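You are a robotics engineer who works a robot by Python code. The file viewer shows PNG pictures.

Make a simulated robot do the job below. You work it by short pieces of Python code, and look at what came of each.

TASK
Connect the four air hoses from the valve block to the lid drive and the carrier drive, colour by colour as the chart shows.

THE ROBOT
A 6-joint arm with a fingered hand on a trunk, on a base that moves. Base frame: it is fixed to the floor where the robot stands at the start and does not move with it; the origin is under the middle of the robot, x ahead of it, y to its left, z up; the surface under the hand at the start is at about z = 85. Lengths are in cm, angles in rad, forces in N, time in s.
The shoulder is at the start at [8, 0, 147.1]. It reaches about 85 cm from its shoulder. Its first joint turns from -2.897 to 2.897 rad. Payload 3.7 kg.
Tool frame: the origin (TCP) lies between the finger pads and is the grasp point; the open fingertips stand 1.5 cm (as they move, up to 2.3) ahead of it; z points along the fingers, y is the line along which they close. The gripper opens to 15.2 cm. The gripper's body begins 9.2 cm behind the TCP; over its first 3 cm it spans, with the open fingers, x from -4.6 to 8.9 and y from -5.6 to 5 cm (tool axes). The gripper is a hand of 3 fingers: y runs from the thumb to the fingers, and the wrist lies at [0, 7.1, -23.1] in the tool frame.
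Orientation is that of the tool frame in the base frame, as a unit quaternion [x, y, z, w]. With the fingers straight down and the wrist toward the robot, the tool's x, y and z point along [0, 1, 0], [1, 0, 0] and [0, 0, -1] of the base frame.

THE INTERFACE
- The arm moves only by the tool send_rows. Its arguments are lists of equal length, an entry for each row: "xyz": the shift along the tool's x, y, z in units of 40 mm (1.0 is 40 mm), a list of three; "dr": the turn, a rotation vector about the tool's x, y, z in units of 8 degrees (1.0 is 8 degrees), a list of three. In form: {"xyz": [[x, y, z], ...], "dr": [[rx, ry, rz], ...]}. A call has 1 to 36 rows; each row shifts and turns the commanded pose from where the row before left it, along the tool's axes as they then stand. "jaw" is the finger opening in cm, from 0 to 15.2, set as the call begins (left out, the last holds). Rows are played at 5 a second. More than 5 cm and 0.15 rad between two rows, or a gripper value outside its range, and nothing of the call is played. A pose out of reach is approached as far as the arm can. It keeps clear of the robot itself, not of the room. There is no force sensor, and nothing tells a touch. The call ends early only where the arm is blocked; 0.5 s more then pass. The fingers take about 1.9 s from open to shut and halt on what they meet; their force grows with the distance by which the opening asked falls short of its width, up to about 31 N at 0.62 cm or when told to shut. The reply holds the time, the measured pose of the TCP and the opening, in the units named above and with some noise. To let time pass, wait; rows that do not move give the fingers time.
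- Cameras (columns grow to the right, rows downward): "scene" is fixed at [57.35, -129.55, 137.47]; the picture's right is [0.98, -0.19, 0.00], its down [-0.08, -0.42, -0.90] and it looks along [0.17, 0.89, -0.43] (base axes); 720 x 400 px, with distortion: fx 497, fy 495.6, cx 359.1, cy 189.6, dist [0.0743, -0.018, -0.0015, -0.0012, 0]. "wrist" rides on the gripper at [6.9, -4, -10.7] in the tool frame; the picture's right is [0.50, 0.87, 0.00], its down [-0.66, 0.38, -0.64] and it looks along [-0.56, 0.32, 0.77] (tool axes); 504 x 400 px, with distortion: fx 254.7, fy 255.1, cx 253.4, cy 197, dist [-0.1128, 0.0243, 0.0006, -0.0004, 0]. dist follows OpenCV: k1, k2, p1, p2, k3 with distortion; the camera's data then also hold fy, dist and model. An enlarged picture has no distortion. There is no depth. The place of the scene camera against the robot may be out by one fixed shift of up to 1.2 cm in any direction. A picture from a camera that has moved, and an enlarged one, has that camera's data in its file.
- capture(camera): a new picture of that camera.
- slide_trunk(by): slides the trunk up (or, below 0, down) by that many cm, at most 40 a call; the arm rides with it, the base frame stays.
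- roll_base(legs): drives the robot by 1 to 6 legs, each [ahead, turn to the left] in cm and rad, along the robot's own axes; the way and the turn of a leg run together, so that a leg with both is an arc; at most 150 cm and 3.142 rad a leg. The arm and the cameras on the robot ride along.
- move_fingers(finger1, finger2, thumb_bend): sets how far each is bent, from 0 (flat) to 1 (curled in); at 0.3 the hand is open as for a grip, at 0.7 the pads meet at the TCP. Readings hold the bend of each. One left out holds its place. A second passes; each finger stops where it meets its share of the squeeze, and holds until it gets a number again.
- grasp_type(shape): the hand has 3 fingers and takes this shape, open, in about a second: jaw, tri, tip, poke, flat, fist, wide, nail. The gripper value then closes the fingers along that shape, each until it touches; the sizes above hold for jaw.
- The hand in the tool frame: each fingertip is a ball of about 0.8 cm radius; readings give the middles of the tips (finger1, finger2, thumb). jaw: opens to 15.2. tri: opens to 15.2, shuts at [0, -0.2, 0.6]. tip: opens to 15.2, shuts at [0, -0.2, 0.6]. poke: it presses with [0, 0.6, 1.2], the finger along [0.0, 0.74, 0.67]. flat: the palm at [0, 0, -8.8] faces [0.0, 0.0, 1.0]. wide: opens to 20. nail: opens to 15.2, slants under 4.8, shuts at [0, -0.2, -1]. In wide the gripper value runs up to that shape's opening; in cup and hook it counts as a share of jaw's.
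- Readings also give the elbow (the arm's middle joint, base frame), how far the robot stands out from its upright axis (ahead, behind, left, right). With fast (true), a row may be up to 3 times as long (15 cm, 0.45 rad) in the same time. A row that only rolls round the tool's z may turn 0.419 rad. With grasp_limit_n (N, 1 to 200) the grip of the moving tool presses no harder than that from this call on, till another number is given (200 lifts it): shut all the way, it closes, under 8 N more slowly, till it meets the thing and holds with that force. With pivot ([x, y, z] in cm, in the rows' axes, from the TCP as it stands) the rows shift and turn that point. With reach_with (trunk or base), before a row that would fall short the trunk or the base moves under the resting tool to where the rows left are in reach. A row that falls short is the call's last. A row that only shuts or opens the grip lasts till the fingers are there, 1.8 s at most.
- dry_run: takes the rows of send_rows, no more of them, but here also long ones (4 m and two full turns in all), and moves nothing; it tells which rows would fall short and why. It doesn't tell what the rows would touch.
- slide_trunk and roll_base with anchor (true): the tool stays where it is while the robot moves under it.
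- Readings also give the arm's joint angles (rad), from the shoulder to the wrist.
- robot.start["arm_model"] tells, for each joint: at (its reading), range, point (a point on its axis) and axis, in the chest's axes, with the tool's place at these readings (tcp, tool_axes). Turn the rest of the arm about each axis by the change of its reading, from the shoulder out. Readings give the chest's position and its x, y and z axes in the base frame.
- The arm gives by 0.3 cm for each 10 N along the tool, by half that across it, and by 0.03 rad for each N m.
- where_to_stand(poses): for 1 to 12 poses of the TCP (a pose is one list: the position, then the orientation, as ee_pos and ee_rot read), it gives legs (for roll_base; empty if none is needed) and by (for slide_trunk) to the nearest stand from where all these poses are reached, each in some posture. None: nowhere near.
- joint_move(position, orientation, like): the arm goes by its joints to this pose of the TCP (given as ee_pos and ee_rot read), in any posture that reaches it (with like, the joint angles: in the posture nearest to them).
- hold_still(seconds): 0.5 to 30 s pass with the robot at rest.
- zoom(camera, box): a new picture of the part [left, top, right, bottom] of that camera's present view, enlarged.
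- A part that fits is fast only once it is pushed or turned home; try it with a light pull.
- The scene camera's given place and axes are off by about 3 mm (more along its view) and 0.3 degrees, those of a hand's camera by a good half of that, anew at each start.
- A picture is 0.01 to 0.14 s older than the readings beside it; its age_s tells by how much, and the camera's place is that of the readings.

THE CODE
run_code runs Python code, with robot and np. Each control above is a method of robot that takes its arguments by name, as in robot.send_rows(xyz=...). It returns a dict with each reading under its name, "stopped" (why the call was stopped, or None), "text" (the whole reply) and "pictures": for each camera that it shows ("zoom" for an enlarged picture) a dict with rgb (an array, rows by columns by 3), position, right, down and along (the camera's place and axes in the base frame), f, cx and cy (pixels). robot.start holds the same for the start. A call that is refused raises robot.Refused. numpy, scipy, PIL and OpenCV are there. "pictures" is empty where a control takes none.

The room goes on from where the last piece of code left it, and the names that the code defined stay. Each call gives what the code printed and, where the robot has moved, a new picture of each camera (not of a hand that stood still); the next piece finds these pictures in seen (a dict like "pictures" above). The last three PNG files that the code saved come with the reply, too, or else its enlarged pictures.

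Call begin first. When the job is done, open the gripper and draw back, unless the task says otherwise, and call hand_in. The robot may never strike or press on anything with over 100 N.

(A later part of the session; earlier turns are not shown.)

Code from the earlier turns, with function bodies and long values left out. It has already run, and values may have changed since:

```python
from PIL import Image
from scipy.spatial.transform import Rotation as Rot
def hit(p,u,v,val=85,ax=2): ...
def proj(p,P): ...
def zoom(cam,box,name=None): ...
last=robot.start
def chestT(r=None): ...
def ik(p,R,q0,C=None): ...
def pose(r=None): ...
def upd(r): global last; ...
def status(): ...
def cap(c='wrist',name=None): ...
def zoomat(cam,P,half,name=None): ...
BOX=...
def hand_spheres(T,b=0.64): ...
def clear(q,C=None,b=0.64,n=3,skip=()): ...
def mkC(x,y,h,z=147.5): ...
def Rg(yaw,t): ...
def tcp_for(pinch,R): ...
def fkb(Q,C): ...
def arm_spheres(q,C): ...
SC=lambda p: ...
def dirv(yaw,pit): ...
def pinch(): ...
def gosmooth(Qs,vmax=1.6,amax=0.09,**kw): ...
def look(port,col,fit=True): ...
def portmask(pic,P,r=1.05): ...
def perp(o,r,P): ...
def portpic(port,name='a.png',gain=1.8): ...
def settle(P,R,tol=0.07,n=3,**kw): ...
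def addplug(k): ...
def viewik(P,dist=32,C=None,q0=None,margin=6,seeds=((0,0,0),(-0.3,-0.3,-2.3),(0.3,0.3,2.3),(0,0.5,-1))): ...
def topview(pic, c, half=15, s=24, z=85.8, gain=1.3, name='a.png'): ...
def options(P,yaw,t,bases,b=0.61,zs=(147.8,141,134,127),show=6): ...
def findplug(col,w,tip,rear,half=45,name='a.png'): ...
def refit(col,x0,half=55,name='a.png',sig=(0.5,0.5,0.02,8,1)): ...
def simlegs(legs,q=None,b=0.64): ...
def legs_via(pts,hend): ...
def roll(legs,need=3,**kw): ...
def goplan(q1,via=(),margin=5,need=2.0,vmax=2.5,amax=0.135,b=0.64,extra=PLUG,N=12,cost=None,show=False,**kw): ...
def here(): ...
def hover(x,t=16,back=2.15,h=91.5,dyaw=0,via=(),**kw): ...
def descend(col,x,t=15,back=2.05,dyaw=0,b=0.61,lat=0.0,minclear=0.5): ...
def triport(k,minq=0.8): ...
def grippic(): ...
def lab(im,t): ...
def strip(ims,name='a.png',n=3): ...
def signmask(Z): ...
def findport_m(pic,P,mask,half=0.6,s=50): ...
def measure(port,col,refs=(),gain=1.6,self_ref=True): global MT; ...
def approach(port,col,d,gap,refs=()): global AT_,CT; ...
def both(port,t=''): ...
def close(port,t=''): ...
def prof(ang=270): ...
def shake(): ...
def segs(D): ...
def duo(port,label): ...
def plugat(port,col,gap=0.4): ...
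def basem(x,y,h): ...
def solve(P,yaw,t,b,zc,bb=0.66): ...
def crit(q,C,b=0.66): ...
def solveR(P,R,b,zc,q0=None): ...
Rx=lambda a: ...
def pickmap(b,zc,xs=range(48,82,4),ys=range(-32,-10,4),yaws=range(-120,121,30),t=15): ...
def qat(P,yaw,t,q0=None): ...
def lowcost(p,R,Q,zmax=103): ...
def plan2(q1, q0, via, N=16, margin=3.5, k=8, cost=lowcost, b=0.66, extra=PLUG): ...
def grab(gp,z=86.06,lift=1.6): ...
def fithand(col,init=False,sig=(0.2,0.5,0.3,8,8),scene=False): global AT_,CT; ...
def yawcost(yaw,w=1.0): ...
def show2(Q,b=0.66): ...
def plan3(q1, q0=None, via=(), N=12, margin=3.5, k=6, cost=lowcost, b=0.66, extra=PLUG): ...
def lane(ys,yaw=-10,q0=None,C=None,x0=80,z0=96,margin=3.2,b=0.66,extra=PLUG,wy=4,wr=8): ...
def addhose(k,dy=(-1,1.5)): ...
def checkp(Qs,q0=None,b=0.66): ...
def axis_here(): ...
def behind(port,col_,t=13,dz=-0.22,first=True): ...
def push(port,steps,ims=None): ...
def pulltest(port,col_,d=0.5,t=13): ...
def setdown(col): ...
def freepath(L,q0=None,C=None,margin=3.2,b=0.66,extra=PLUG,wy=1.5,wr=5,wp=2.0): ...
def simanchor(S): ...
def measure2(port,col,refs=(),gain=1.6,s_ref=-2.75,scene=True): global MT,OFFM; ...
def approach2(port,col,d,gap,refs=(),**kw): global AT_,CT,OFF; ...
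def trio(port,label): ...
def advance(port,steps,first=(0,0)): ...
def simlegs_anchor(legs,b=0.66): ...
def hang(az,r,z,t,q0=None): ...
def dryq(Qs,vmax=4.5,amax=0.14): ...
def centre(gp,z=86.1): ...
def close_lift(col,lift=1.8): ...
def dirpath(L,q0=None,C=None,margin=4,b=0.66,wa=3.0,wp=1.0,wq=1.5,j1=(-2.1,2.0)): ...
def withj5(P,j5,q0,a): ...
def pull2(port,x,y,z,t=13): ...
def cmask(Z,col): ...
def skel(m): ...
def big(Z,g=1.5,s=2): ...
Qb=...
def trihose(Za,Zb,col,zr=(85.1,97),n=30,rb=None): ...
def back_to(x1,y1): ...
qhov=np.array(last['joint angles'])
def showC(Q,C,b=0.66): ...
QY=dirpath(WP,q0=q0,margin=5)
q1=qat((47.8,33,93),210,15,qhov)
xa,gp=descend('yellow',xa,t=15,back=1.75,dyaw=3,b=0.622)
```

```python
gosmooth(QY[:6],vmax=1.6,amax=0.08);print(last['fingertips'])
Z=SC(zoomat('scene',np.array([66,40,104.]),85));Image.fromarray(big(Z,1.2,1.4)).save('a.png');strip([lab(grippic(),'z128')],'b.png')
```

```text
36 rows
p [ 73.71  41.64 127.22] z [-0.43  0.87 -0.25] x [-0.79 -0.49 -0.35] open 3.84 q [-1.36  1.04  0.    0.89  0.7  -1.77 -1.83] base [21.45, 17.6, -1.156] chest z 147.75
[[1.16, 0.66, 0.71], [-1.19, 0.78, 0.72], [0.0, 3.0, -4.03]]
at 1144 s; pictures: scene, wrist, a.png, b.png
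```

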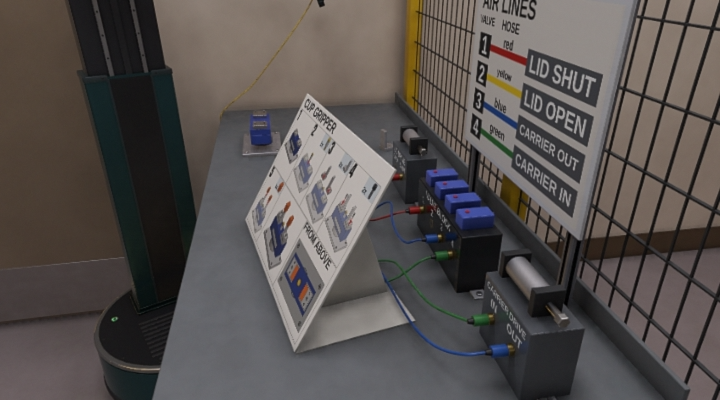

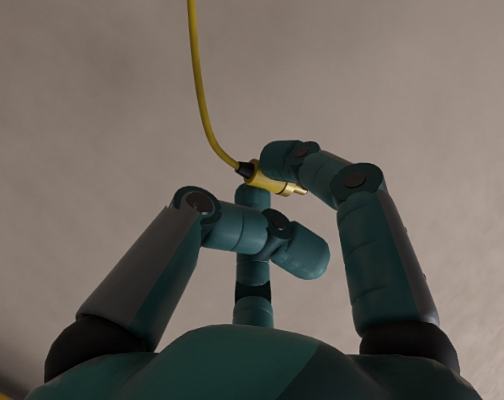

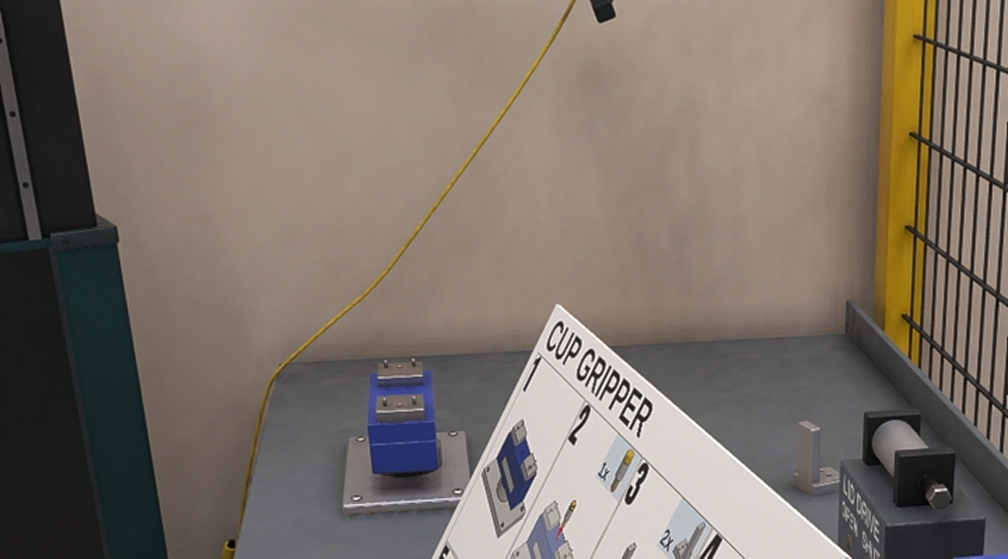

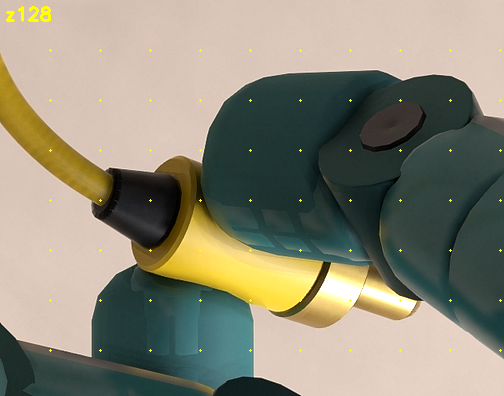

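```python
S=SC(cap('scene'));Z=SC(zoom('scene',[150,90,300,200]));Image.fromarray(big(Z,1.6,1.5)).save('a.png')
for uv in [(222,112),(220,116),(215,135),(212,150),(209,165)]:print(uv,hit(S,*uv,85.2).round(1),hit(S,*uv,39.3,0).round(1))
```

```text
(222, 112) [40.1 48.9 85.2] [39.3 56.8 82.9]
(220, 116) [39.7 44.2 85.2] [39.3 47.8 84.1]
(215, 135) [39.4 24.2 85.2] [39.3 25.3 84.9]
(212, 150) [39.5 11.1 85.2] [39.3 12.9 84.5]
(209, 165) [39.6 -0.2 85.2] [39.3  2.2 84.2]
at 1147 s; pictures: a.png
```

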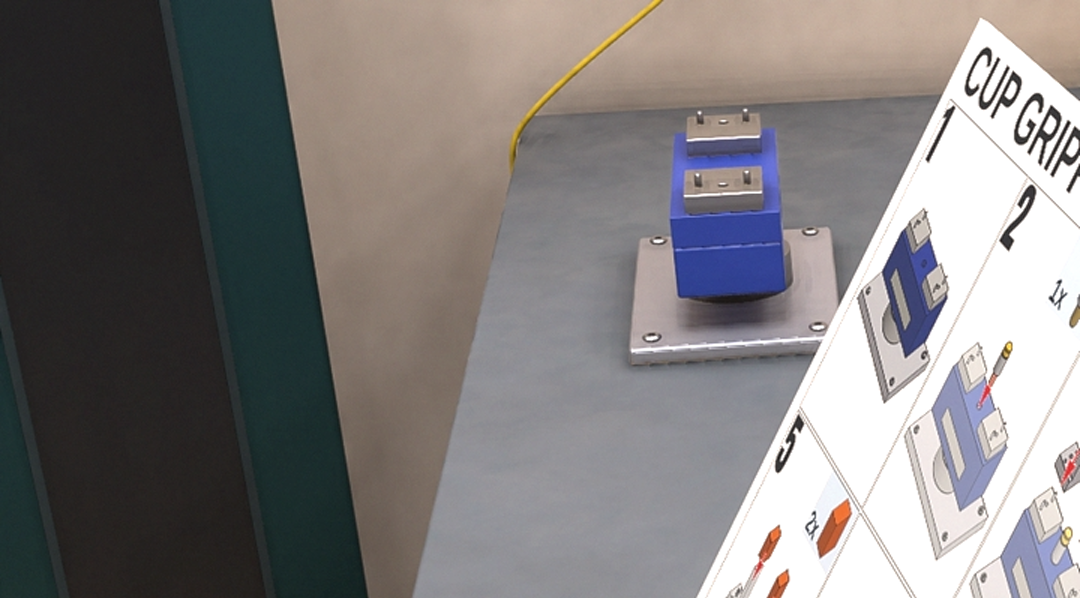

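```python
WP=[((69,42,134),150,68),((63,42,140),165,78),((55,42.5,145),200,80),((47,43,149),220,78),((41,43,151),230,78),((37,43,153),230,76),((37,43,161),230,78),((37,43,169),230,78),((37,43,177),230,76),((42,41,185),230,74),((49,38,191),225,70)]
QY2=dirpath(WP,margin=5,j1=(-2.0,2));showC(QY2,chestT());checkp(QY2)
def colclear(Q):
    x,y,h=last['robot x, y, heading'];out=[]
    for q in Q:
        T,A=arm_spheres(q,chestT());H=hand_spheres(T,0.66);S_=np.vstack([np.array(H)]);u=(S_[:,0]-x)*np.cos(h)+(S_[:,1]-y)*np.sin(h);v=-(S_[:,0]-x)*np.sin(h)+(S_[:,1]-y)*np.cos(h)
        out.append(round(float((np.hypot(np.maximum(0,np.abs(u+16)-11),np.maximum(0,np.abs(v)-14))-S_[:,3]).min()),1))
    return out
print(colclear(QY2))
```

```text
[-1.37  1.11  0.    0.83  0.88 -1.97 -1.75] [ 69.  42. 134.] yaw/pitch 158 66 z [-0.58  0.81 -0.09] [('hand-wall', 8.7)]
[-1.38  0.94  0.    1.16  1.29 -1.97 -1.55] [ 63.1  42.1 140. ] yaw/pitch -147 69 z [-0.64  0.73  0.22] [('hand-wall', 8.6)]
[-1.45  0.81  0.    1.53  1.52 -1.97 -1.23] [ 55.1  42.6 145. ] yaw/pitch -124 69 z [-0.69  0.65  0.34] [('hand-wall', 8.1)]
[-1.54  0.77  0.    1.81  1.65 -1.97 -0.95] [ 47.  43. 149.] yaw/pitch -116 69 z [-0.74  0.57  0.35] [('hand-wall', 7.5)]
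[-1.62  0.76  0.    1.99  1.73 -1.97 -0.73] [ 41.  43. 151.] yaw/pitch -111 72 z [-0.78  0.52  0.34] [('hand-wall', 7.4)]
[-1.68  0.8   0.    2.09  1.76 -1.97 -0.58] [ 37.  43. 153.] yaw/pitch -114 72 z [-0.81  0.5   0.31] [('hand-wall', 7.3)]
[-1.67  1.05  0.    2.03  1.84 -1.96 -0.36] [ 37.  43. 161.] yaw/pitch -117 74 z [-0.81  0.51  0.3 ] [('hand-wall', 7.3)]
[-1.66  1.28  0.    1.93  1.86 -1.92 -0.2 ] [ 37.  43. 169.] yaw/pitch -118 75 z [-0.78  0.55  0.3 ] [('hand-wall', 7.4)]
[-1.64  1.5   0.    1.82  1.81 -1.88 -0.1 ] [ 37.  43. 177.] yaw/pitch -121 74 z [-0.72  0.62  0.32] [('hand-wall', 7.5)]
[-1.48  1.68  0.    1.69  1.72 -1.82 -0.04] [ 42.  41. 185.] yaw/pitch -123 73 z [-0.52  0.76  0.38] [('hand-wall', 9.8)]
[-1.3   1.8   0.    1.58  1.56 -1.77 -0.03] [ 49.  38. 191.] yaw/pitch -129 70 z [-0.25  0.85  0.46] [('hand-wall', 13.2)]
plug min 8.2 min clear [('hand-wall', 7.2), ('arm-wall', 15.0), ('arm-fence', 20.6), ('hand-fence', 22.3), ('arm-fix', 23.1)]
[36.3, 31.1, 24.0, 17.3, 11.9, 8.3, 8.3, 8.2, 7.3, 8.4, 11.7]
at 1147 s; pictures: none, as the robot has not moved
```

```python
gosmooth(QY2[:6],vmax=1.0,amax=0.06);print(last['fingertips'])
ims=[]
for i in range(4):
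    Z=SC(zoom('scene',[170,20,290,200]));ims.append(big(Z,1.6,1)[:,230:490]);upd(robot.hold_still(seconds=0.5))
Image.fromarray(np.hstack(ims)).save('a.png');strip([lab(grippic(),'z153')],'b.png')
```

```text
52 rows
p [ 37.57  43.13 152.2 ] z [-0.81  0.5   0.31] x [-0.58 -0.76 -0.29] open 3.86 q [-1.67  0.81  0.    2.08  1.77 -1.98 -0.57] base [21.45, 17.6, -1.156] chest z 147.75
[[1.08, 0.64, 0.7], [-1.19, 0.78, 0.72], [0.01, 3.01, -3.96]]
at 1164 s; pictures: scene, wrist, a.png, b.png
```

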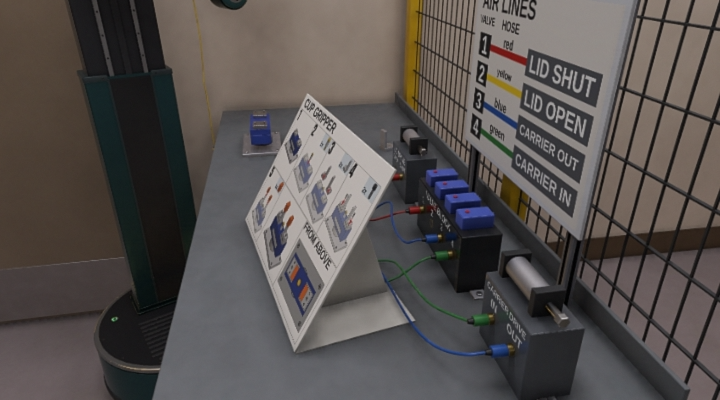

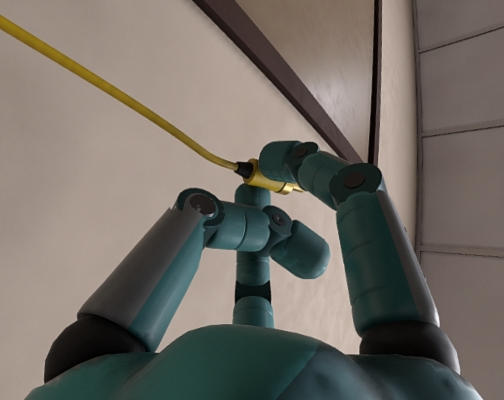

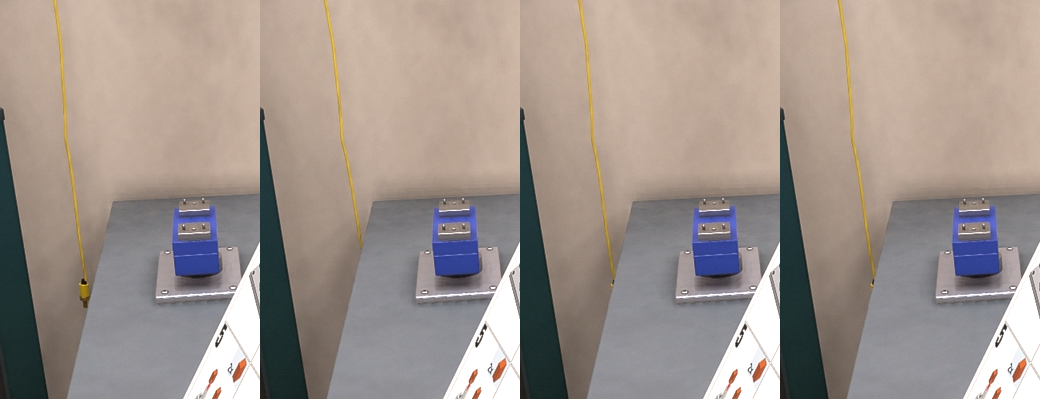

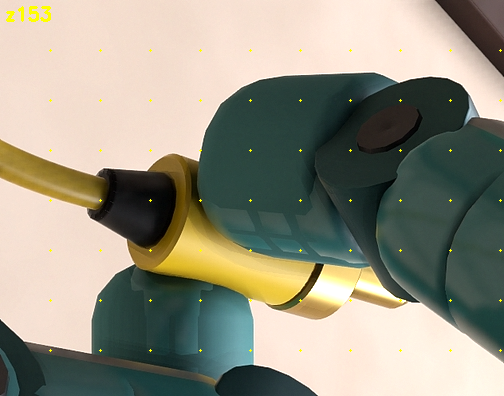

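```python
WP=[((36,43,158),230,76),((35.5,43,163),230,78),((35.5,43,169),230,78),((36,43,175),230,76),((38,42.5,181),230,75),((43,41,186),230,74),((49,38,191),225,70)]
QY3=dirpath(WP,margin=5,j1=(-2.0,2));checkp(QY3);print(colclear(QY3))
gosmooth(QY3[:4],vmax=1.0,amax=0.06);print(last['fingertips'])
Z=SC(zoom('scene',[150,0,330,150]));Image.fromarray(big(Z,1.5,1.2)).save('a.png');strip([lab(grippic(),'z175')],'b.png')
```

```text
plug min 8.3 min clear [('hand-wall', 7.2), ('arm-wall', 15.0), ('arm-fix', 25.5), ('arm-fixp', 36.2), ('arm-lever', 36.5)]
[7.4, 6.9, 6.9, 6.7, 6.8, 8.5, 11.5]
28 rows
p [ 36.23  43.02 173.89] z [-0.74  0.61  0.3 ] x [-0.67 -0.69 -0.26] open 3.84 q [-1.66  1.45  0.    1.88  1.83 -1.9  -0.09] base [21.45, 17.6, -1.156] chest z 147.75
[[1.08, 0.64, 0.7], [-1.19, 0.78, 0.72], [0.03, 2.9, -3.98]]
at 1170 s; pictures: scene, wrist, a.png, b.png
```

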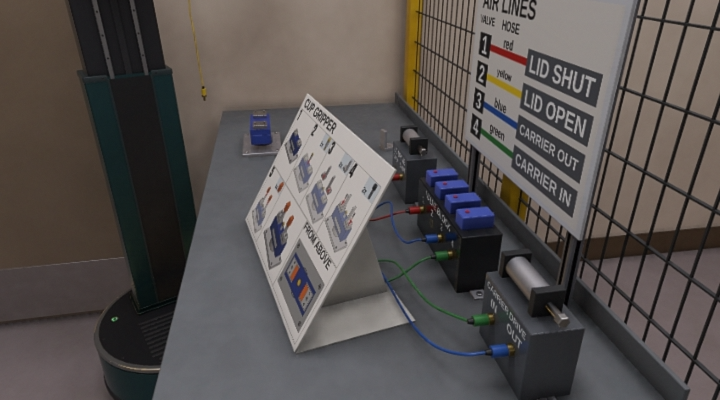

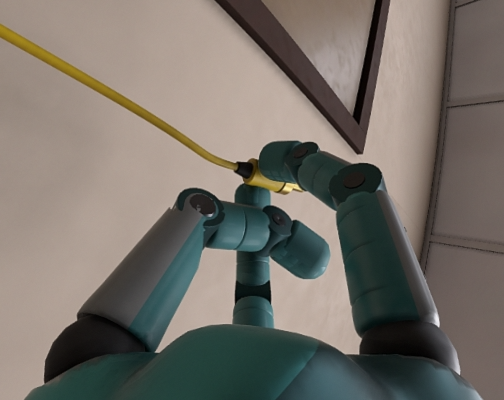

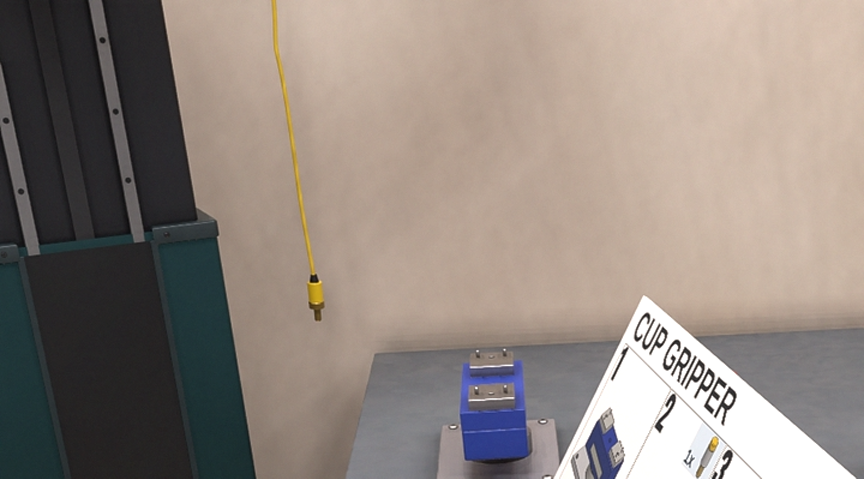

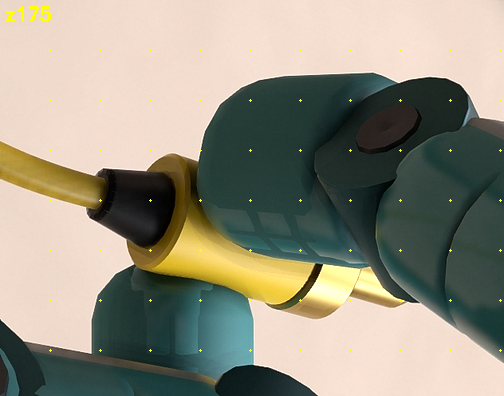

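```python
gosmooth(QY3[4:],vmax=1.0,amax=0.06);print(last['fingertips'])
x0,y0,h0=last['robot x, y, heading'];a=np.arctan2(-48.8-y0,21.4-x0)
ok=simlegs_anchor([[0,a-h0]]);print(ok,a-h0)
if ok:upd(robot.roll_base(legs=[[0.,float(a-h0)]],anchor=True));status();print(pinch(),last['fingertips'])
```

```text
28 rows
p [ 49.21  38.11 190.04] z [-0.24  0.86  0.46] x [-0.96 -0.12 -0.26] open 3.84 q [-1.31  1.81  0.    1.58  1.55 -1.78 -0.02] base [21.45, 17.6, -1.156] chest z 147.75
[[1.09, 0.58, 0.73], [-1.19, 0.78, 0.72], [0.03, 2.9, -3.98]]
end 21.4 17.6 -1.572 ('hand-wall', 13.1) ikerr 0.0 base 3.5 
 qmin [-1.73  1.81  0.    1.45  1.51 -1.78 -0.15] 
 qmax [-1.42  1.81  0.    1.55  1.53 -1.78 -0.06]
True -0.4155493387007634
p [ 49.25  38.12 190.03] z [-0.24  0.86  0.45] x [-0.96 -0.12 -0.26] open 3.87 q [-1.73  1.81  0.    1.47  1.52 -1.78 -0.14] base [21.72, 17.93, -1.573] chest z 147.75
[ 48.96  38.18 191.08] [[1.09, 0.58, 0.73], [-1.19, 0.78, 0.72], [-0.03, 3.0, -4.05]]
at 1180 s; pictures: scene, wrist
```

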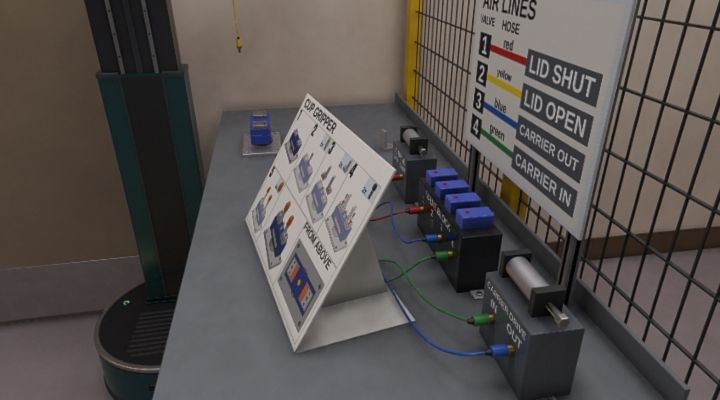

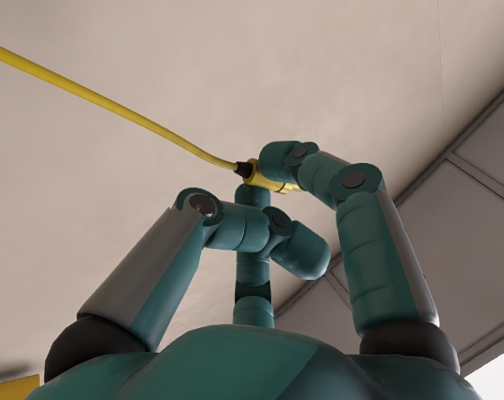

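```python
for sx in (33.4,34.0,34.6):
  for sy in (-46,-48,-50,-52):
    C=mkC(sx-8,sy,0,147.8);o=[]
    for P,t in (((81.2,-50.8,91.3),13),((83.6,-50.8,91.3),13),((82.3,-50.8,90.2),12)):
        R=Rg(0,t);q,e=ik(tcp_for(P,R),R,[0,0.6,0,0.8,0,-1.9,0],C);c=dict(clear(q,C,0.66,8));o.append((round(q[3],2),round(q[5],2),c.get('arm-sign'),c.get('hand-sign'),round(e,2)))
    print(sx,sy,round(basem(sx-8,sy,0),1),[tuple(float(v) if v is not None else None for v in a) for a in o])
```

```text
33.4 -46 14.0 [(0.77, -1.9, 2.1, None, 0.0), (0.36, -1.69, None, None, 0.0), (0.42, -1.71, None, None, 0.0)]
33.4 -48 12.2 [(0.79, -1.91, 2.0, None, 0.0), (0.42, -1.72, None, None, 0.0), (0.46, -1.74, None, None, 0.0)]
33.4 -50 10.4 [(0.79, -1.91, 1.9, None, 0.0), (0.44, -1.73, None, None, 0.0), (0.48, -1.75, None, None, 0.0)]
33.4 -52 8.6 [(0.79, -1.91, 1.9, None, 0.0), (0.43, -1.73, None, None, 0.0), (0.47, -1.75, None, None, 0.0)]
34.0 -46 13.7 [(0.83, -1.93, 1.8, None, 0.0), (0.52, -1.77, None, None, 0.0), (0.55, -1.78, None, None, 0.0)]
34.0 -48 11.9 [(0.85, -1.93, 1.6, None, 0.0), (0.55, -1.79, None, None, 0.0), (0.58, -1.8, 2.9, None, 0.0)]
34.0 -50 10.1 [(0.85, -1.94, 1.6, None, 0.0), (0.56, -1.8, None, None, 0.0), (0.59, -1.8, 2.8, None, 0.0)]
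34.0 -52 8.3 [(0.85, -1.94, 1.6, None, 0.0), (0.56, -1.8, None, None, 0.0), (0.59, -1.8, 2.7, None, 0.0)]
34.6 -46 13.5 [(0.89, -1.95, 1.4, None, 0.0), (0.62, -1.82, None, None, 0.0), (0.64, -1.83, 2.5, None, 0.0)]
34.6 -48 11.6 [(0.9, -1.96, 1.3, None, 0.0), (0.65, -1.84, None, None, 0.0), (0.66, -1.84, 2.3, None, 0.0)]
34.6 -50 9.8 [(0.91, -1.96, 1.3, None, 0.0), (0.66, -1.84, None, None, 0.0), (0.67, -1.85, 2.2, None, 0.0)]
34.6 -52 8.1 [(0.9, -1.96, 1.3, None, 0.0), (0.65, -1.84, None, None, 0.0), (0.67, -1.85, 2.2, None, 0.0)]
at 1180 s; pictures: none, as the robot has not moved
```

```python
x0,y0,h0=last['robot x, y, heading'];d=float((y0+48)/-np.sin(h0))
roll([[d,0.]],need=2);print(pinch(),last['fingertips'])
ims=[]
for i in range(4):
    ims.append(big({'rgb':cap('scene')['rgb'][:220,130:400]},1.3,1.3));upd(robot.hold_still(seconds=0.5))
Image.fromarray(np.hstack(ims)).save('a.png')
```

```text
end 21.6 -48.0 -1.573 arm ('hand-wall', 15.1) column-table 3.2 base 7.1
p [ 49.2  -27.95 189.97] z [-0.24  0.86  0.45] x [-0.96 -0.13 -0.26] open 3.87 q [-1.73  1.81  0.    1.47  1.52 -1.78 -0.14] base [21.1, -48.58, -1.569] chest z 147.76
[ 48.9  -27.89 191.02] [[1.09, 0.58, 0.73], [-1.19, 0.78, 0.72], [-0.03, 3.0, -4.05]]
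at 1187 s; pictures: scene, wrist, a.png
```

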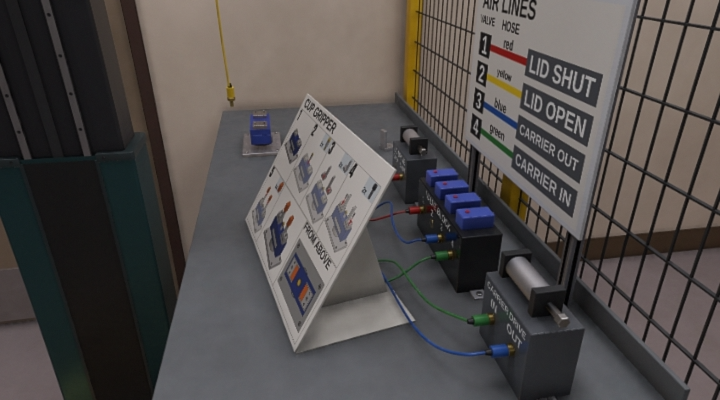

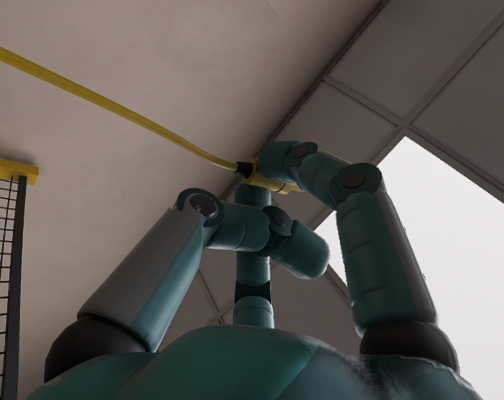

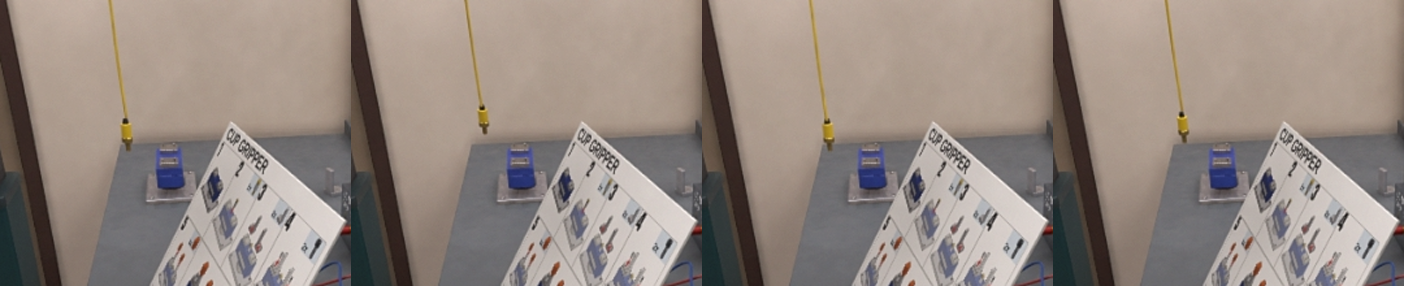

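```python
x0,y0,h0=last['robot x, y, heading'];L=[[0.,float(0.03-h0)]]
ok=simlegs_anchor(L+[[4.9,0]])
if ok:
    upd(robot.roll_base(legs=L,anchor=True));status()
    x0,y0,h0=last['robot x, y, heading'];d=float((34.0-x0)/np.cos(h0)-8);print(d)
    upd(robot.roll_base(legs=[[d,0.]],anchor=True));status();print(pinch(),last['fingertips'],last['chest position'])
strip([lab(grippic(),'stand')],'b.png')
```

```text
end 26.0 -48.4 0.03 ('arm-fence', 35.8) ikerr 0.0 base 4.5 
 qmin [-1.62  1.81  0.    1.47  1.52 -1.78 -0.13] 
 qmax [ 0.19  1.89  0.    1.83  1.88 -1.61  0.29]
p [ 49.28 -28.22 190.02] z [-0.23  0.86  0.45] x [-0.96 -0.12 -0.26] open 3.85 q [ 0.16  1.84  0.    1.73  1.84 -1.67  0.15] base [21.8, -48.59, 0.027] chest z 147.77
4.2044482511464345
p [ 49.13 -28.25 190.05] z [-0.23  0.86  0.45] x [-0.96 -0.12 -0.26] open 3.83 q [ 0.2   1.89  0.    1.83  1.88 -1.61  0.29] base [25.42, -48.66, 0.027] chest z 147.73
[ 48.84 -28.18 191.1 ] [[1.09, 0.58, 0.73], [-1.19, 0.78, 0.72], [0.02, 2.9, -4.0]] [25.55, -48.43, 147.73]
at 1205 s; pictures: scene, wrist, b.png
```

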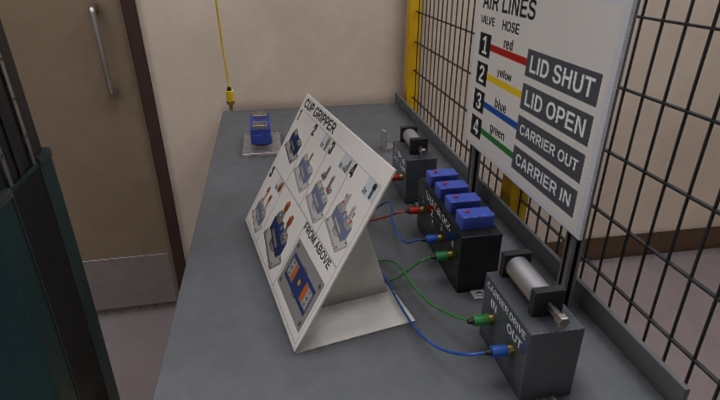

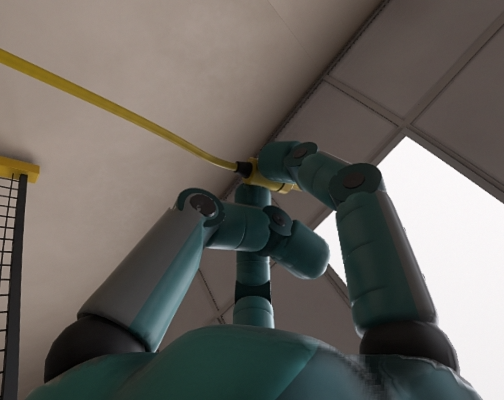

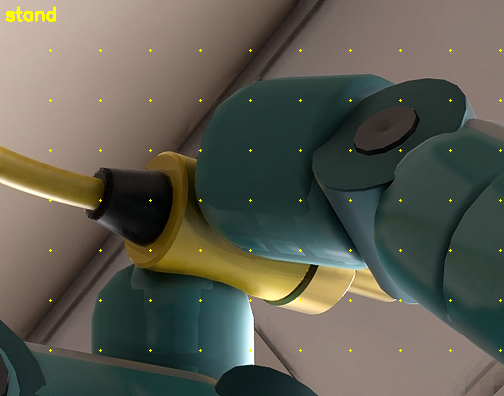

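```python
WP=[((50.5,-20,189),225,72),((52.5,-12,184),225,76),((54,-5,177),225,80),((54,-4,170),225,82),((53.5,-7.5,164),225,84),((53,-13,157),225,86),((54,-18.5,150),0,88),((57,-22,143),0,85),((62,-23.5,136),0,78),((67,-23.5,128),-5,68),((71,-23,120),-10,56),((73,-23.5,113),-12,44),((75,-25.5,107.5),-15,34)]
QD=dirpath(WP,margin=4.5,wq=1.8,wa=2.5);showC(QD,chestT());checkp(QD)
```

```text
[-0.18  1.81  0.    1.75  1.68 -1.8   0.24] [ 50.5 -20.1 189. ] yaw/pitch -122 75 z [-0.32  0.85  0.42] [('arm-fence', 35.4)]
[-0.43  1.68  0.    1.7   1.51 -1.92  0.13] [ 52.5 -12.1 184. ] yaw/pitch -117 81 z [-0.36  0.86  0.36] [('arm-board', 34.0)]
[-0.58  1.52  0.    1.68  1.36 -1.97  0.  ] [ 54.  -5. 177.] yaw/pitch -118 86 z [-0.38  0.87  0.3 ] [('arm-sign', 32.4)]
[-0.59  1.34  0.    1.76  1.37 -1.97 -0.12] [ 54.  -4. 170.] yaw/pitch -135 86 z [-0.45  0.85  0.28] [('arm-sign', 26.4)]
[-0.52  1.16  0.    1.89  1.5  -1.97 -0.2 ] [ 53.5  -7.5 164. ] yaw/pitch -133 84 z [-0.53  0.8   0.28] [('arm-sign', 20.5)]
[-0.41  0.94  0.    2.04  1.67 -1.97 -0.27] [ 53. -13. 157.] yaw/pitch -113 84 z [-0.58  0.75  0.31] [('arm-sign', 13.9)]
[-0.25  0.67  0.    2.16  1.77 -1.97 -0.32] [ 54.  -18.5 150. ] yaw/pitch -57 84 z [-0.52  0.78  0.36] [('arm-sign', 9.8)]
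[-0.09  0.42  0.    2.23  1.7  -1.97 -0.4 ] [ 57. -22. 143.] yaw/pitch -31 80 z [-0.31  0.87  0.39] [('arm-sign', 11.0)]
[ 0.01  0.27  0.    2.18  1.53 -1.97 -0.47] [ 62.  -23.5 136. ] yaw/pitch -10 75 z [-0.07  0.94  0.33] [('arm-sign', 11.5)]
[ 0.02  0.19  0.    2.05  1.33 -1.94 -0.5 ] [ 67.  -23.5 128. ] yaw/pitch 0 65 z [0.14 0.97 0.22] [('hand-sign', 7.9)]
[-0.05  0.16  0.    2.04  1.07 -1.94 -0.2 ] [ 71.  -23.  120.2] yaw/pitch 6 47 z [ 0.38  0.92 -0.09] [('hand-sign', 4.0)]
[-0.29  0.17  0.    2.13  0.72 -1.97  0.53] [ 72.9 -23.3 113.4] yaw/pitch -8 24 z [ 0.62  0.58 -0.54] [('hand-sign', 3.9)]
[-0.46  0.31  0.    1.92  0.44 -1.97  1.11] [ 75.5 -25.2 107.9] yaw/pitch -31 13 z [ 0.59  0.11 -0.8 ] [('hand-sign', 3.7)]
plug min 9.5 min clear [('hand-sign', 3.4), ('arm-sign', 7.6), ('hand-lidc', 12.5), ('hand-lid', 14.6), ('hand-hosels', 16.0)]
at 1205 s; pictures: none, as the robot has not moved
```

```python
qs=np.array(Qb[1]);qs[0]+=0.33
Qe_=freepath([((75,-25,107),-15)]*3,q0=qs,wp=1.0,margin=3.5)[-1]
WPb=[((73,-23,113),-10,46),((71.5,-22,120),-8,56),((69,-21.5,128),-5,66),((63.5,-21.5,136),0,76),((58,-20.5,143),0,82),((54.5,-17.5,150),0,86),((53,-13,157),225,86),((53.5,-7.5,164),225,84),((54,-4,170),225,82)]
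QDb=dirpath(WPb,q0=Qe_,margin=4.5,wq=1.8,wa=2.0);QD2=np.vstack([QD[:3],QDb[::-1],Qe_]);showC(QD2,chestT());checkp(QD2)
```

```text
[-0.18  1.81  0.    1.75  1.68 -1.8   0.24] [ 50.5 -20.1 189. ] yaw/pitch -122 75 z [-0.32  0.85  0.42] [('arm-fence', 35.4)]
[-0.43  1.68  0.    1.7   1.51 -1.92  0.13] [ 52.5 -12.1 184. ] yaw/pitch -117 81 z [-0.36  0.86  0.36] [('arm-board', 34.0)]
[-0.58  1.52  0.    1.68  1.36 -1.97  0.  ] [ 54.  -5. 177.] yaw/pitch -118 86 z [-0.38  0.87  0.3 ] [('arm-sign', 32.4)]
[-1.58  1.16  0.    2.02 -1.2  -1.76  0.02] [ 54.  -4. 170.] yaw/pitch -144 75 z [0.81 0.32 0.5 ] [('arm-sign', 37.7)]
[-1.62  0.98  0.    2.18 -1.29 -1.76  0.07] [ 53.5  -7.5 164. ] yaw/pitch -142 75 z [0.84 0.25 0.49] [('arm-sign', 35.1)]
[-1.67  0.76  0.    2.36 -1.4  -1.78  0.17] [ 53. -13. 157.] yaw/pitch -133 75 z [0.87 0.16 0.46] [('arm-sign', 32.2)]
[-1.65  0.56  0.    2.47 -1.42 -1.84  0.32] [ 54.5 -17.5 150. ] yaw/pitch -118 76 z [0.92 0.08 0.39] [('arm-sign', 28.3)]
[-1.54  0.39  0.    2.48 -1.32 -1.91  0.51] [ 58.1 -20.5 143. ] yaw/pitch -98 78 z [ 0.96 -0.01  0.29] [('arm-sign', 24.6)]
[-1.32  0.29  0.    2.48 -1.   -1.96  0.63] [ 63.6 -21.4 135.9] yaw/pitch -54 75 z [0.99 0.01 0.12] [('hand-sign', 21.5)]
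[-1.04  0.23  0.    2.42 -0.54 -1.97  0.71] [ 69.  -21.5 128. ] yaw/pitch -27 64 z [ 0.99  0.09 -0.13] [('hand-sign', 14.9)]
[-0.95  0.24  0.    2.21 -0.42 -1.97  0.85] [ 71.5 -22.  120. ] yaw/pitch -21 55 z [ 0.95 -0.03 -0.32] [('hand-sign', 10.0)]
[-0.86  0.26  0.    2.01 -0.3  -1.97  0.94] [ 73. -23. 113.] yaw/pitch -17 46 z [ 0.87 -0.11 -0.48] [('hand-sign', 6.1)]
[-0.75  0.32  0.    1.78 -0.18 -1.98  0.96] [ 75. -25. 107.] yaw/pitch -16 36 z [ 0.75 -0.2  -0.63] [('hand-sign', 3.5)]
plug min 10.1 min clear [('hand-sign', 3.5), ('arm-sign', 8.1), ('hand-lever', 9.3), ('hand-lidc', 12.3), ('hand-lid', 14.0)]
at 1205 s; pictures: none, as the robot has not moved
```

```python
up=np.array([0,0,1.]);q=QD[1].copy();TR=[]
for j5,P in ((1.1,(54,-7,190)),(0.7,(55,-5,190)),(0.3,(55.5,-4,190)),(-0.1,(55.5,-4,189)),(-0.5,(55,-4,186)),(-0.85,(54.5,-4,181)),(-1.05,(54,-4,176))):
    q=withj5(np.array(P,float),j5,q,dirv(225,80));TR.append(q)
qa=dirpath([((51,-20,191),225,72),((53,-12,191),225,74)],margin=4.5,wq=1.8,wa=2.5)
QD3=np.vstack([qa,TR,QDb[::-1],Qe_]);showC(QD3,chestT());checkp(QD3)
def dry(Q,n=36):
    K=np.array([last['joint angles'],*Q]);u=np.linspace(0,len(K)-1,n+1)[1:];D=np.array([np.interp(u,np.arange(len(K)),K[:,j]) for j in range(7)]).T
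    p,R,_=fkb(D,chestT());p0,R0=pose();X=[];Dr=[]
    for a,b in zip(p,R):X.append((R0.T@(a-p0)/4).tolist());Dr.append((np.degrees(Rot.from_matrix(R0.T@b).as_rotvec())/8).tolist());p0,R0=a,b
    print(robot.dry_run(xyz=X,dr=Dr)['text'])
dry(QD3)
```

```text
[-0.18  1.85  0.    1.7   1.65 -1.79  0.24] [ 51.  -20.1 191. ] yaw/pitch -118 74 z [-0.29  0.85  0.44] [('arm-fence', 35.8)]
[-0.44  1.83  0.    1.55  1.4  -1.85  0.12] [ 53.  -12.1 191. ] yaw/pitch -106 77 z [-0.29  0.85  0.44] [('arm-fence', 37.8)]
[-0.6   1.84  0.    1.53  1.1  -1.97  0.06] [ 54.  -7. 190.] yaw/pitch -129 79 z [-0.17  0.91  0.39] [('arm-board', 40.4)]
[-0.77  1.75  0.    1.72  0.7  -1.97  0.07] [ 55.1  -4.9 190. ] yaw/pitch -121 72 z [0.03 0.86 0.51] [('arm-sign', 39.7)]
[-0.94  1.69  0.    1.82  0.3  -1.97  0.01] [ 55.6  -3.8 190. ] yaw/pitch -122 68 z [0.2  0.78 0.6 ] [('arm-sign', 39.4)]
[-1.12  1.64  0.    1.89 -0.1  -1.97 -0.08] [ 55.6  -3.8 189. ] yaw/pitch -125 66 z [0.36 0.69 0.63] [('arm-sign', 40.0)]
[-1.3   1.58  0.    1.94 -0.5  -1.97 -0.17] [ 55.1  -3.9 186. ] yaw/pitch -130 69 z [0.52 0.62 0.59] [('arm-sign', 40.9)]
[-1.45  1.5   0.    1.96 -0.85 -1.97 -0.21] [ 54.5  -4.  181. ] yaw/pitch -134 75 z [0.68 0.55 0.49] [('arm-sign', 41.5)]
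[-1.54  1.4   0.    1.99 -1.05 -1.97 -0.19] [ 54.  -4. 176.] yaw/pitch -135 80 z [0.77 0.48 0.42] [('arm-sign', 41.1)]
[-1.58  1.16  0.    2.02 -1.2  -1.76  0.02] [ 54.  -4. 170.] yaw/pitch -144 75 z [0.81 0.32 0.5 ] [('arm-sign', 37.7)]
[-1.62  0.98  0.    2.18 -1.29 -1.76  0.07] [ 53.5  -7.5 164. ] yaw/pitch -142 75 z [0.84 0.25 0.49] [('arm-sign', 35.1)]
[-1.67  0.76  0.    2.36 -1.4  -1.78  0.17] [ 53. -13. 157.] yaw/pitch -133 75 z [0.87 0.16 0.46] [('arm-sign', 32.2)]
[-1.65  0.56  0.    2.47 -1.42 -1.84  0.32] [ 54.5 -17.5 150. ] yaw/pitch -118 76 z [0.92 0.08 0.39] [('arm-sign', 28.3)]
[-1.54  0.39  0.    2.48 -1.32 -1.91  0.51] [ 58.1 -20.5 143. ] yaw/pitch -98 78 z [ 0.96 -0.01  0.29] [('arm-sign', 24.6)]
[-1.32  0.29  0.    2.48 -1.   -1.96  0.63] [ 63.6 -21.4 135.9] yaw/pitch -54 75 z [0.99 0.01 0.12] [('hand-sign', 21.5)]
[-1.04  0.23  0.    2.42 -0.54 -1.97  0.71] [ 69.  -21.5 128. ] yaw/pitch -27 64 z [ 0.99  0.09 -0.13] [('hand-sign', 14.9)]
[-0.95  0.24  0.    2.21 -0.42 -1.97  0.85] [ 71.5 -22.  120. ] yaw/pitch -21 55 z [ 0.95 -0.03 -0.32] [('hand-sign', 10.0)]
[-0.86  0.26  0.    2.01 -0.3  -1.97  0.94] [ 73. -23. 113.] yaw/pitch -17 46 z [ 0.87 -0.11 -0.48] [('hand-sign', 6.1)]
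[-0.75  0.32  0.    1.78 -0.18 -1.98  0.96] [ 75. -25. 107.] yaw/pitch -16 36 z [ 0.75 -0.2  -0.63] [('hand-sign', 3.5)]
plug min 10.1 min clear [('hand-sign', 3.5), ('arm-sign', 8.1), ('hand-lever', 9.3), ('hand-lidc', 12.3), ('hand-lid', 14.0)]
every row is in reach
fingertips at the last pose, as now bent (base frame): [[75.3, -23.7, 106.7], [74.8, -26.0, 106.8], [72.9, -24.3, 111.4]]
at 1205 s; pictures: scene, wrist
```

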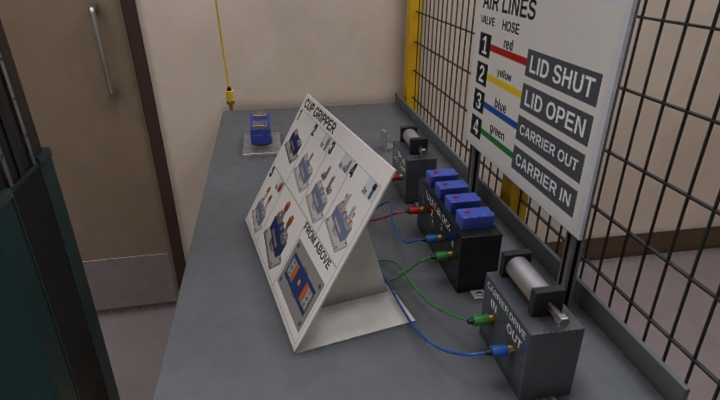

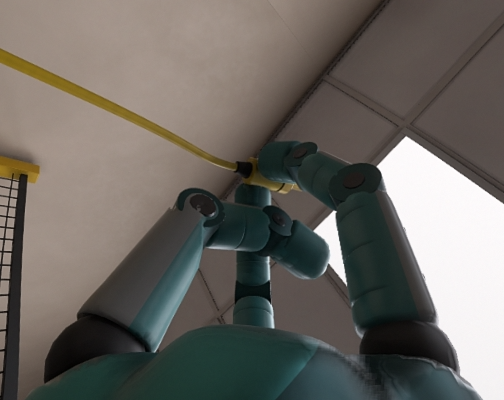

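```python
gosmooth(QD3[:9],vmax=1.2,amax=0.05);print(pinch(),last['fingertips'])
ims=[]
for i in range(3):
    ims.append(big(SC(zoom('scene',[200,70,330,190])),1.3,1)[:,200:520]);upd(robot.hold_still(seconds=0.5))
Image.fromarray(np.hstack(ims)).save('a.png');print(proj(SC(cap('scene')),np.array([54,-4,85.])))
```

```text
51 rows
p [ 54.    -3.87 174.82] z [0.77 0.48 0.41] x [-0.54  0.84  0.04] open 3.82 q [-1.54  1.41  0.    1.98 -1.05 -1.97 -0.18] base [25.41, -48.66, 0.027] chest z 147.78
[ 54.17  -3.81 175.9 ] [[0.93, 0.54, 0.61], [-1.24, 0.72, 0.6], [-0.03, 2.83, -4.01]]
[264.   167.37]
at 1218 s; pictures: scene, wrist, a.png
```

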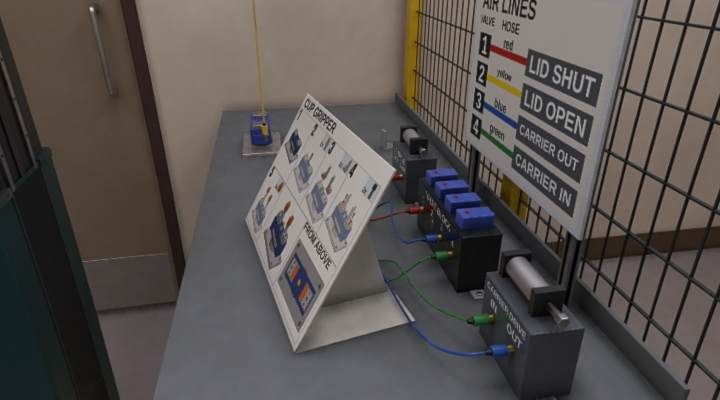

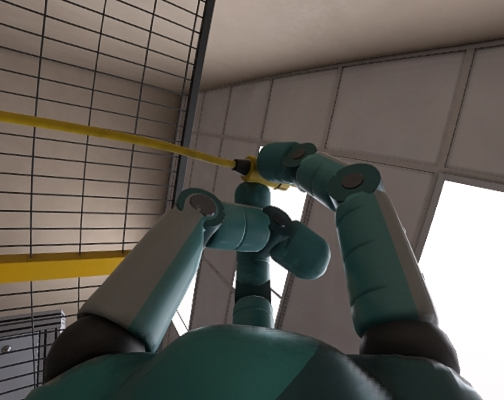

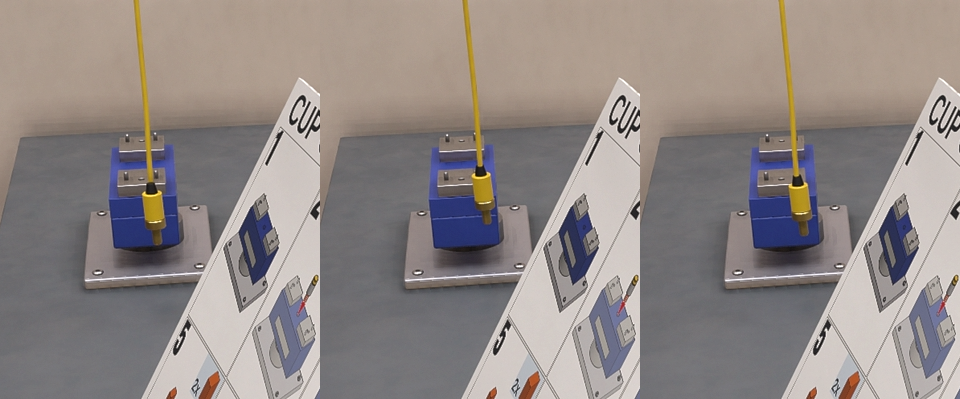

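```python
i0=lab(grippic(),'z176')
gosmooth(QD3[9:12],vmax=1.1,amax=0.05);print(pinch(),last['fingertips']);i1=lab(grippic(),'z157')
Image.fromarray(big(SC(zoom('scene',[190,60,330,200])),1.3,1.3)).save('a.png');strip([i0,i1],'b.png')
```

```text
26 rows
p [ 52.97 -12.78 155.92] z [0.87 0.16 0.46] x [-0.26  0.96  0.14] open 3.83 q [-1.67  0.75  0.    2.36 -1.4  -1.77  0.17] base [25.41, -48.66, 0.027] chest z 147.78
[ 53.11 -12.9  156.99] [[0.93, 0.54, 0.61], [-1.24, 0.72, 0.6], [0.05, 2.95, -4.01]]
at 1224 s; pictures: scene, wrist, a.png, b.png
```

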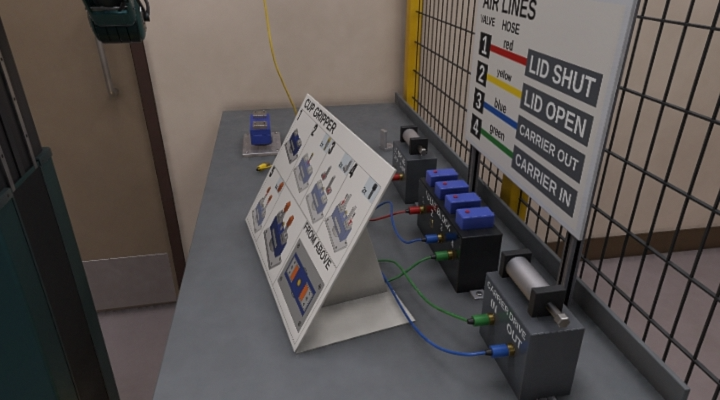

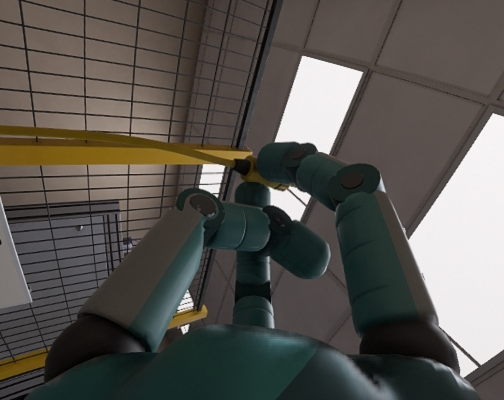

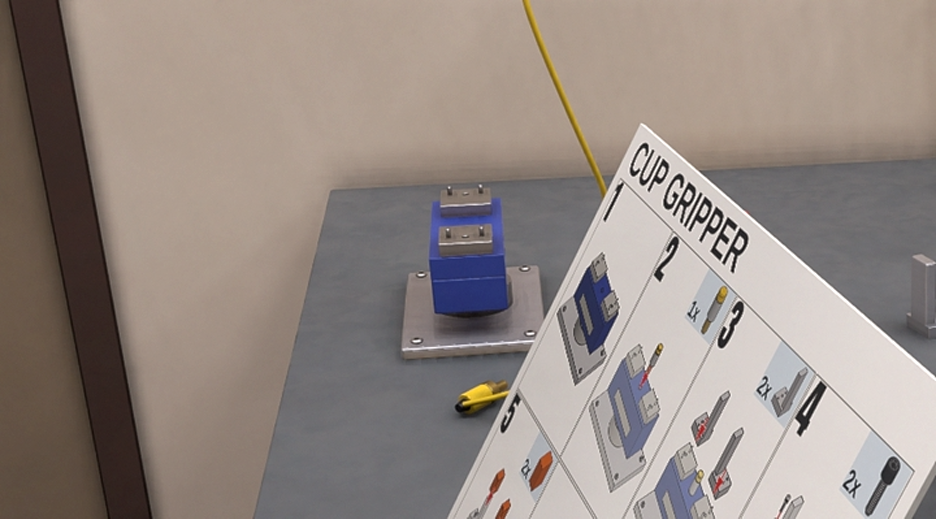

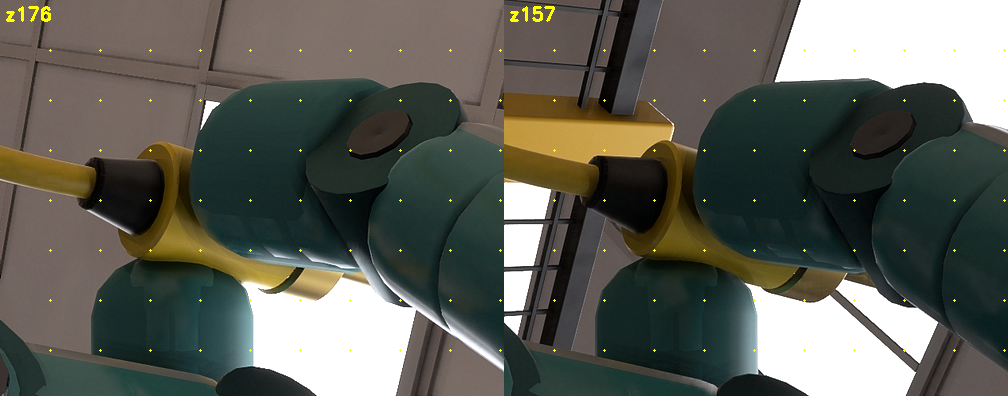

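```python
x=fithand('yellow')
```

```text
in hand [ 0.49  1.68  1.1  90.47 20.28] 1585
tips [[0.93, 0.54, 0.61], [-1.24, 0.72, 0.6]]
at 1226 s; pictures: a.png
```

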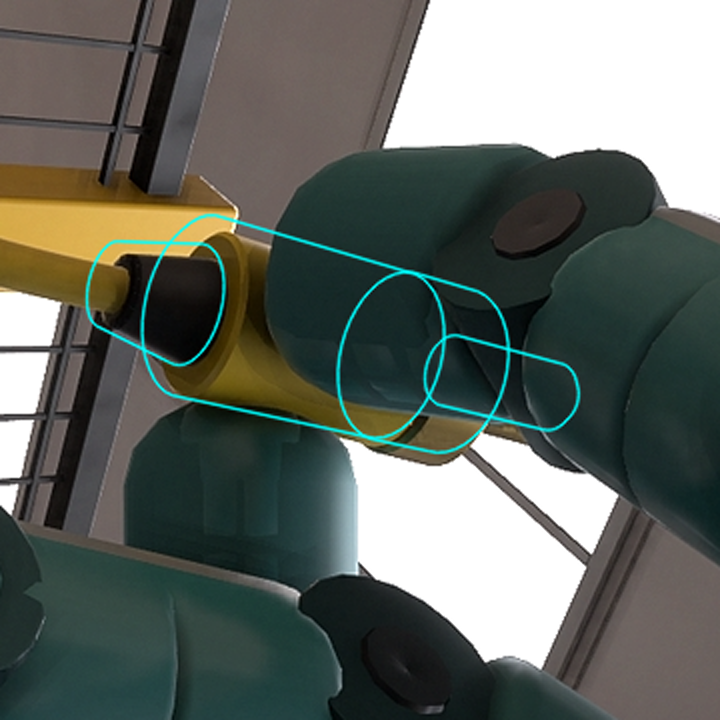

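```python
pickmap(tuple(last['robot x, y, heading']),147.8,xs=range(56,76,3),ys=(-25,-22,-19),yaws=(-90,-60,-30,0,30))
BOX_=dict(BOX)
```

```text
56 -25:[-90,-60,-30,0] -22:[-90,-60,-30,0,30] -19:[-60,-30,0,30]
59 -25:[-90,-60,-30,0] -22:[-60,-30,0,30] -19:[-30,0,30]
62 -25:[-90,-30,0] -22:[-30,0,30] -19:[-30,0,30]
65 -25:[] -22:[-30,0,30] -19:[0,30]
68 -25:[] -22:[] -19:[0,30]
71 -25:[] -22:[] -19:[]
74 -25:[] -22:[] -19:[]
at 1226 s; pictures: none, as the robot has not moved
```

```python
gosmooth(QD3[12:17],vmax=1.5,amax=0.07);print(pinch(),last['fingertips']);i1=lab(grippic(),'z120')
Image.fromarray(big(SC(zoom('scene',[190,40,370,200])),1.3,1.3)).save('a.png');strip([i1],'b.png')
```

```text
35 rows
p [ 71.08 -21.83 119.42] z [ 0.95 -0.02 -0.31] x [0.08 0.98 0.19] open 3.82 q [-0.94  0.24  0.    2.2  -0.42 -1.97  0.85] base [25.41, -48.66, 0.027] chest z 147.78
[ 71.93 -22.03 120.08] [[0.93, 0.54, 0.61], [-1.24, 0.72, 0.6], [-0.06, 2.94, -3.99]]
at 1234 s; pictures: scene, wrist, a.png, b.png
```

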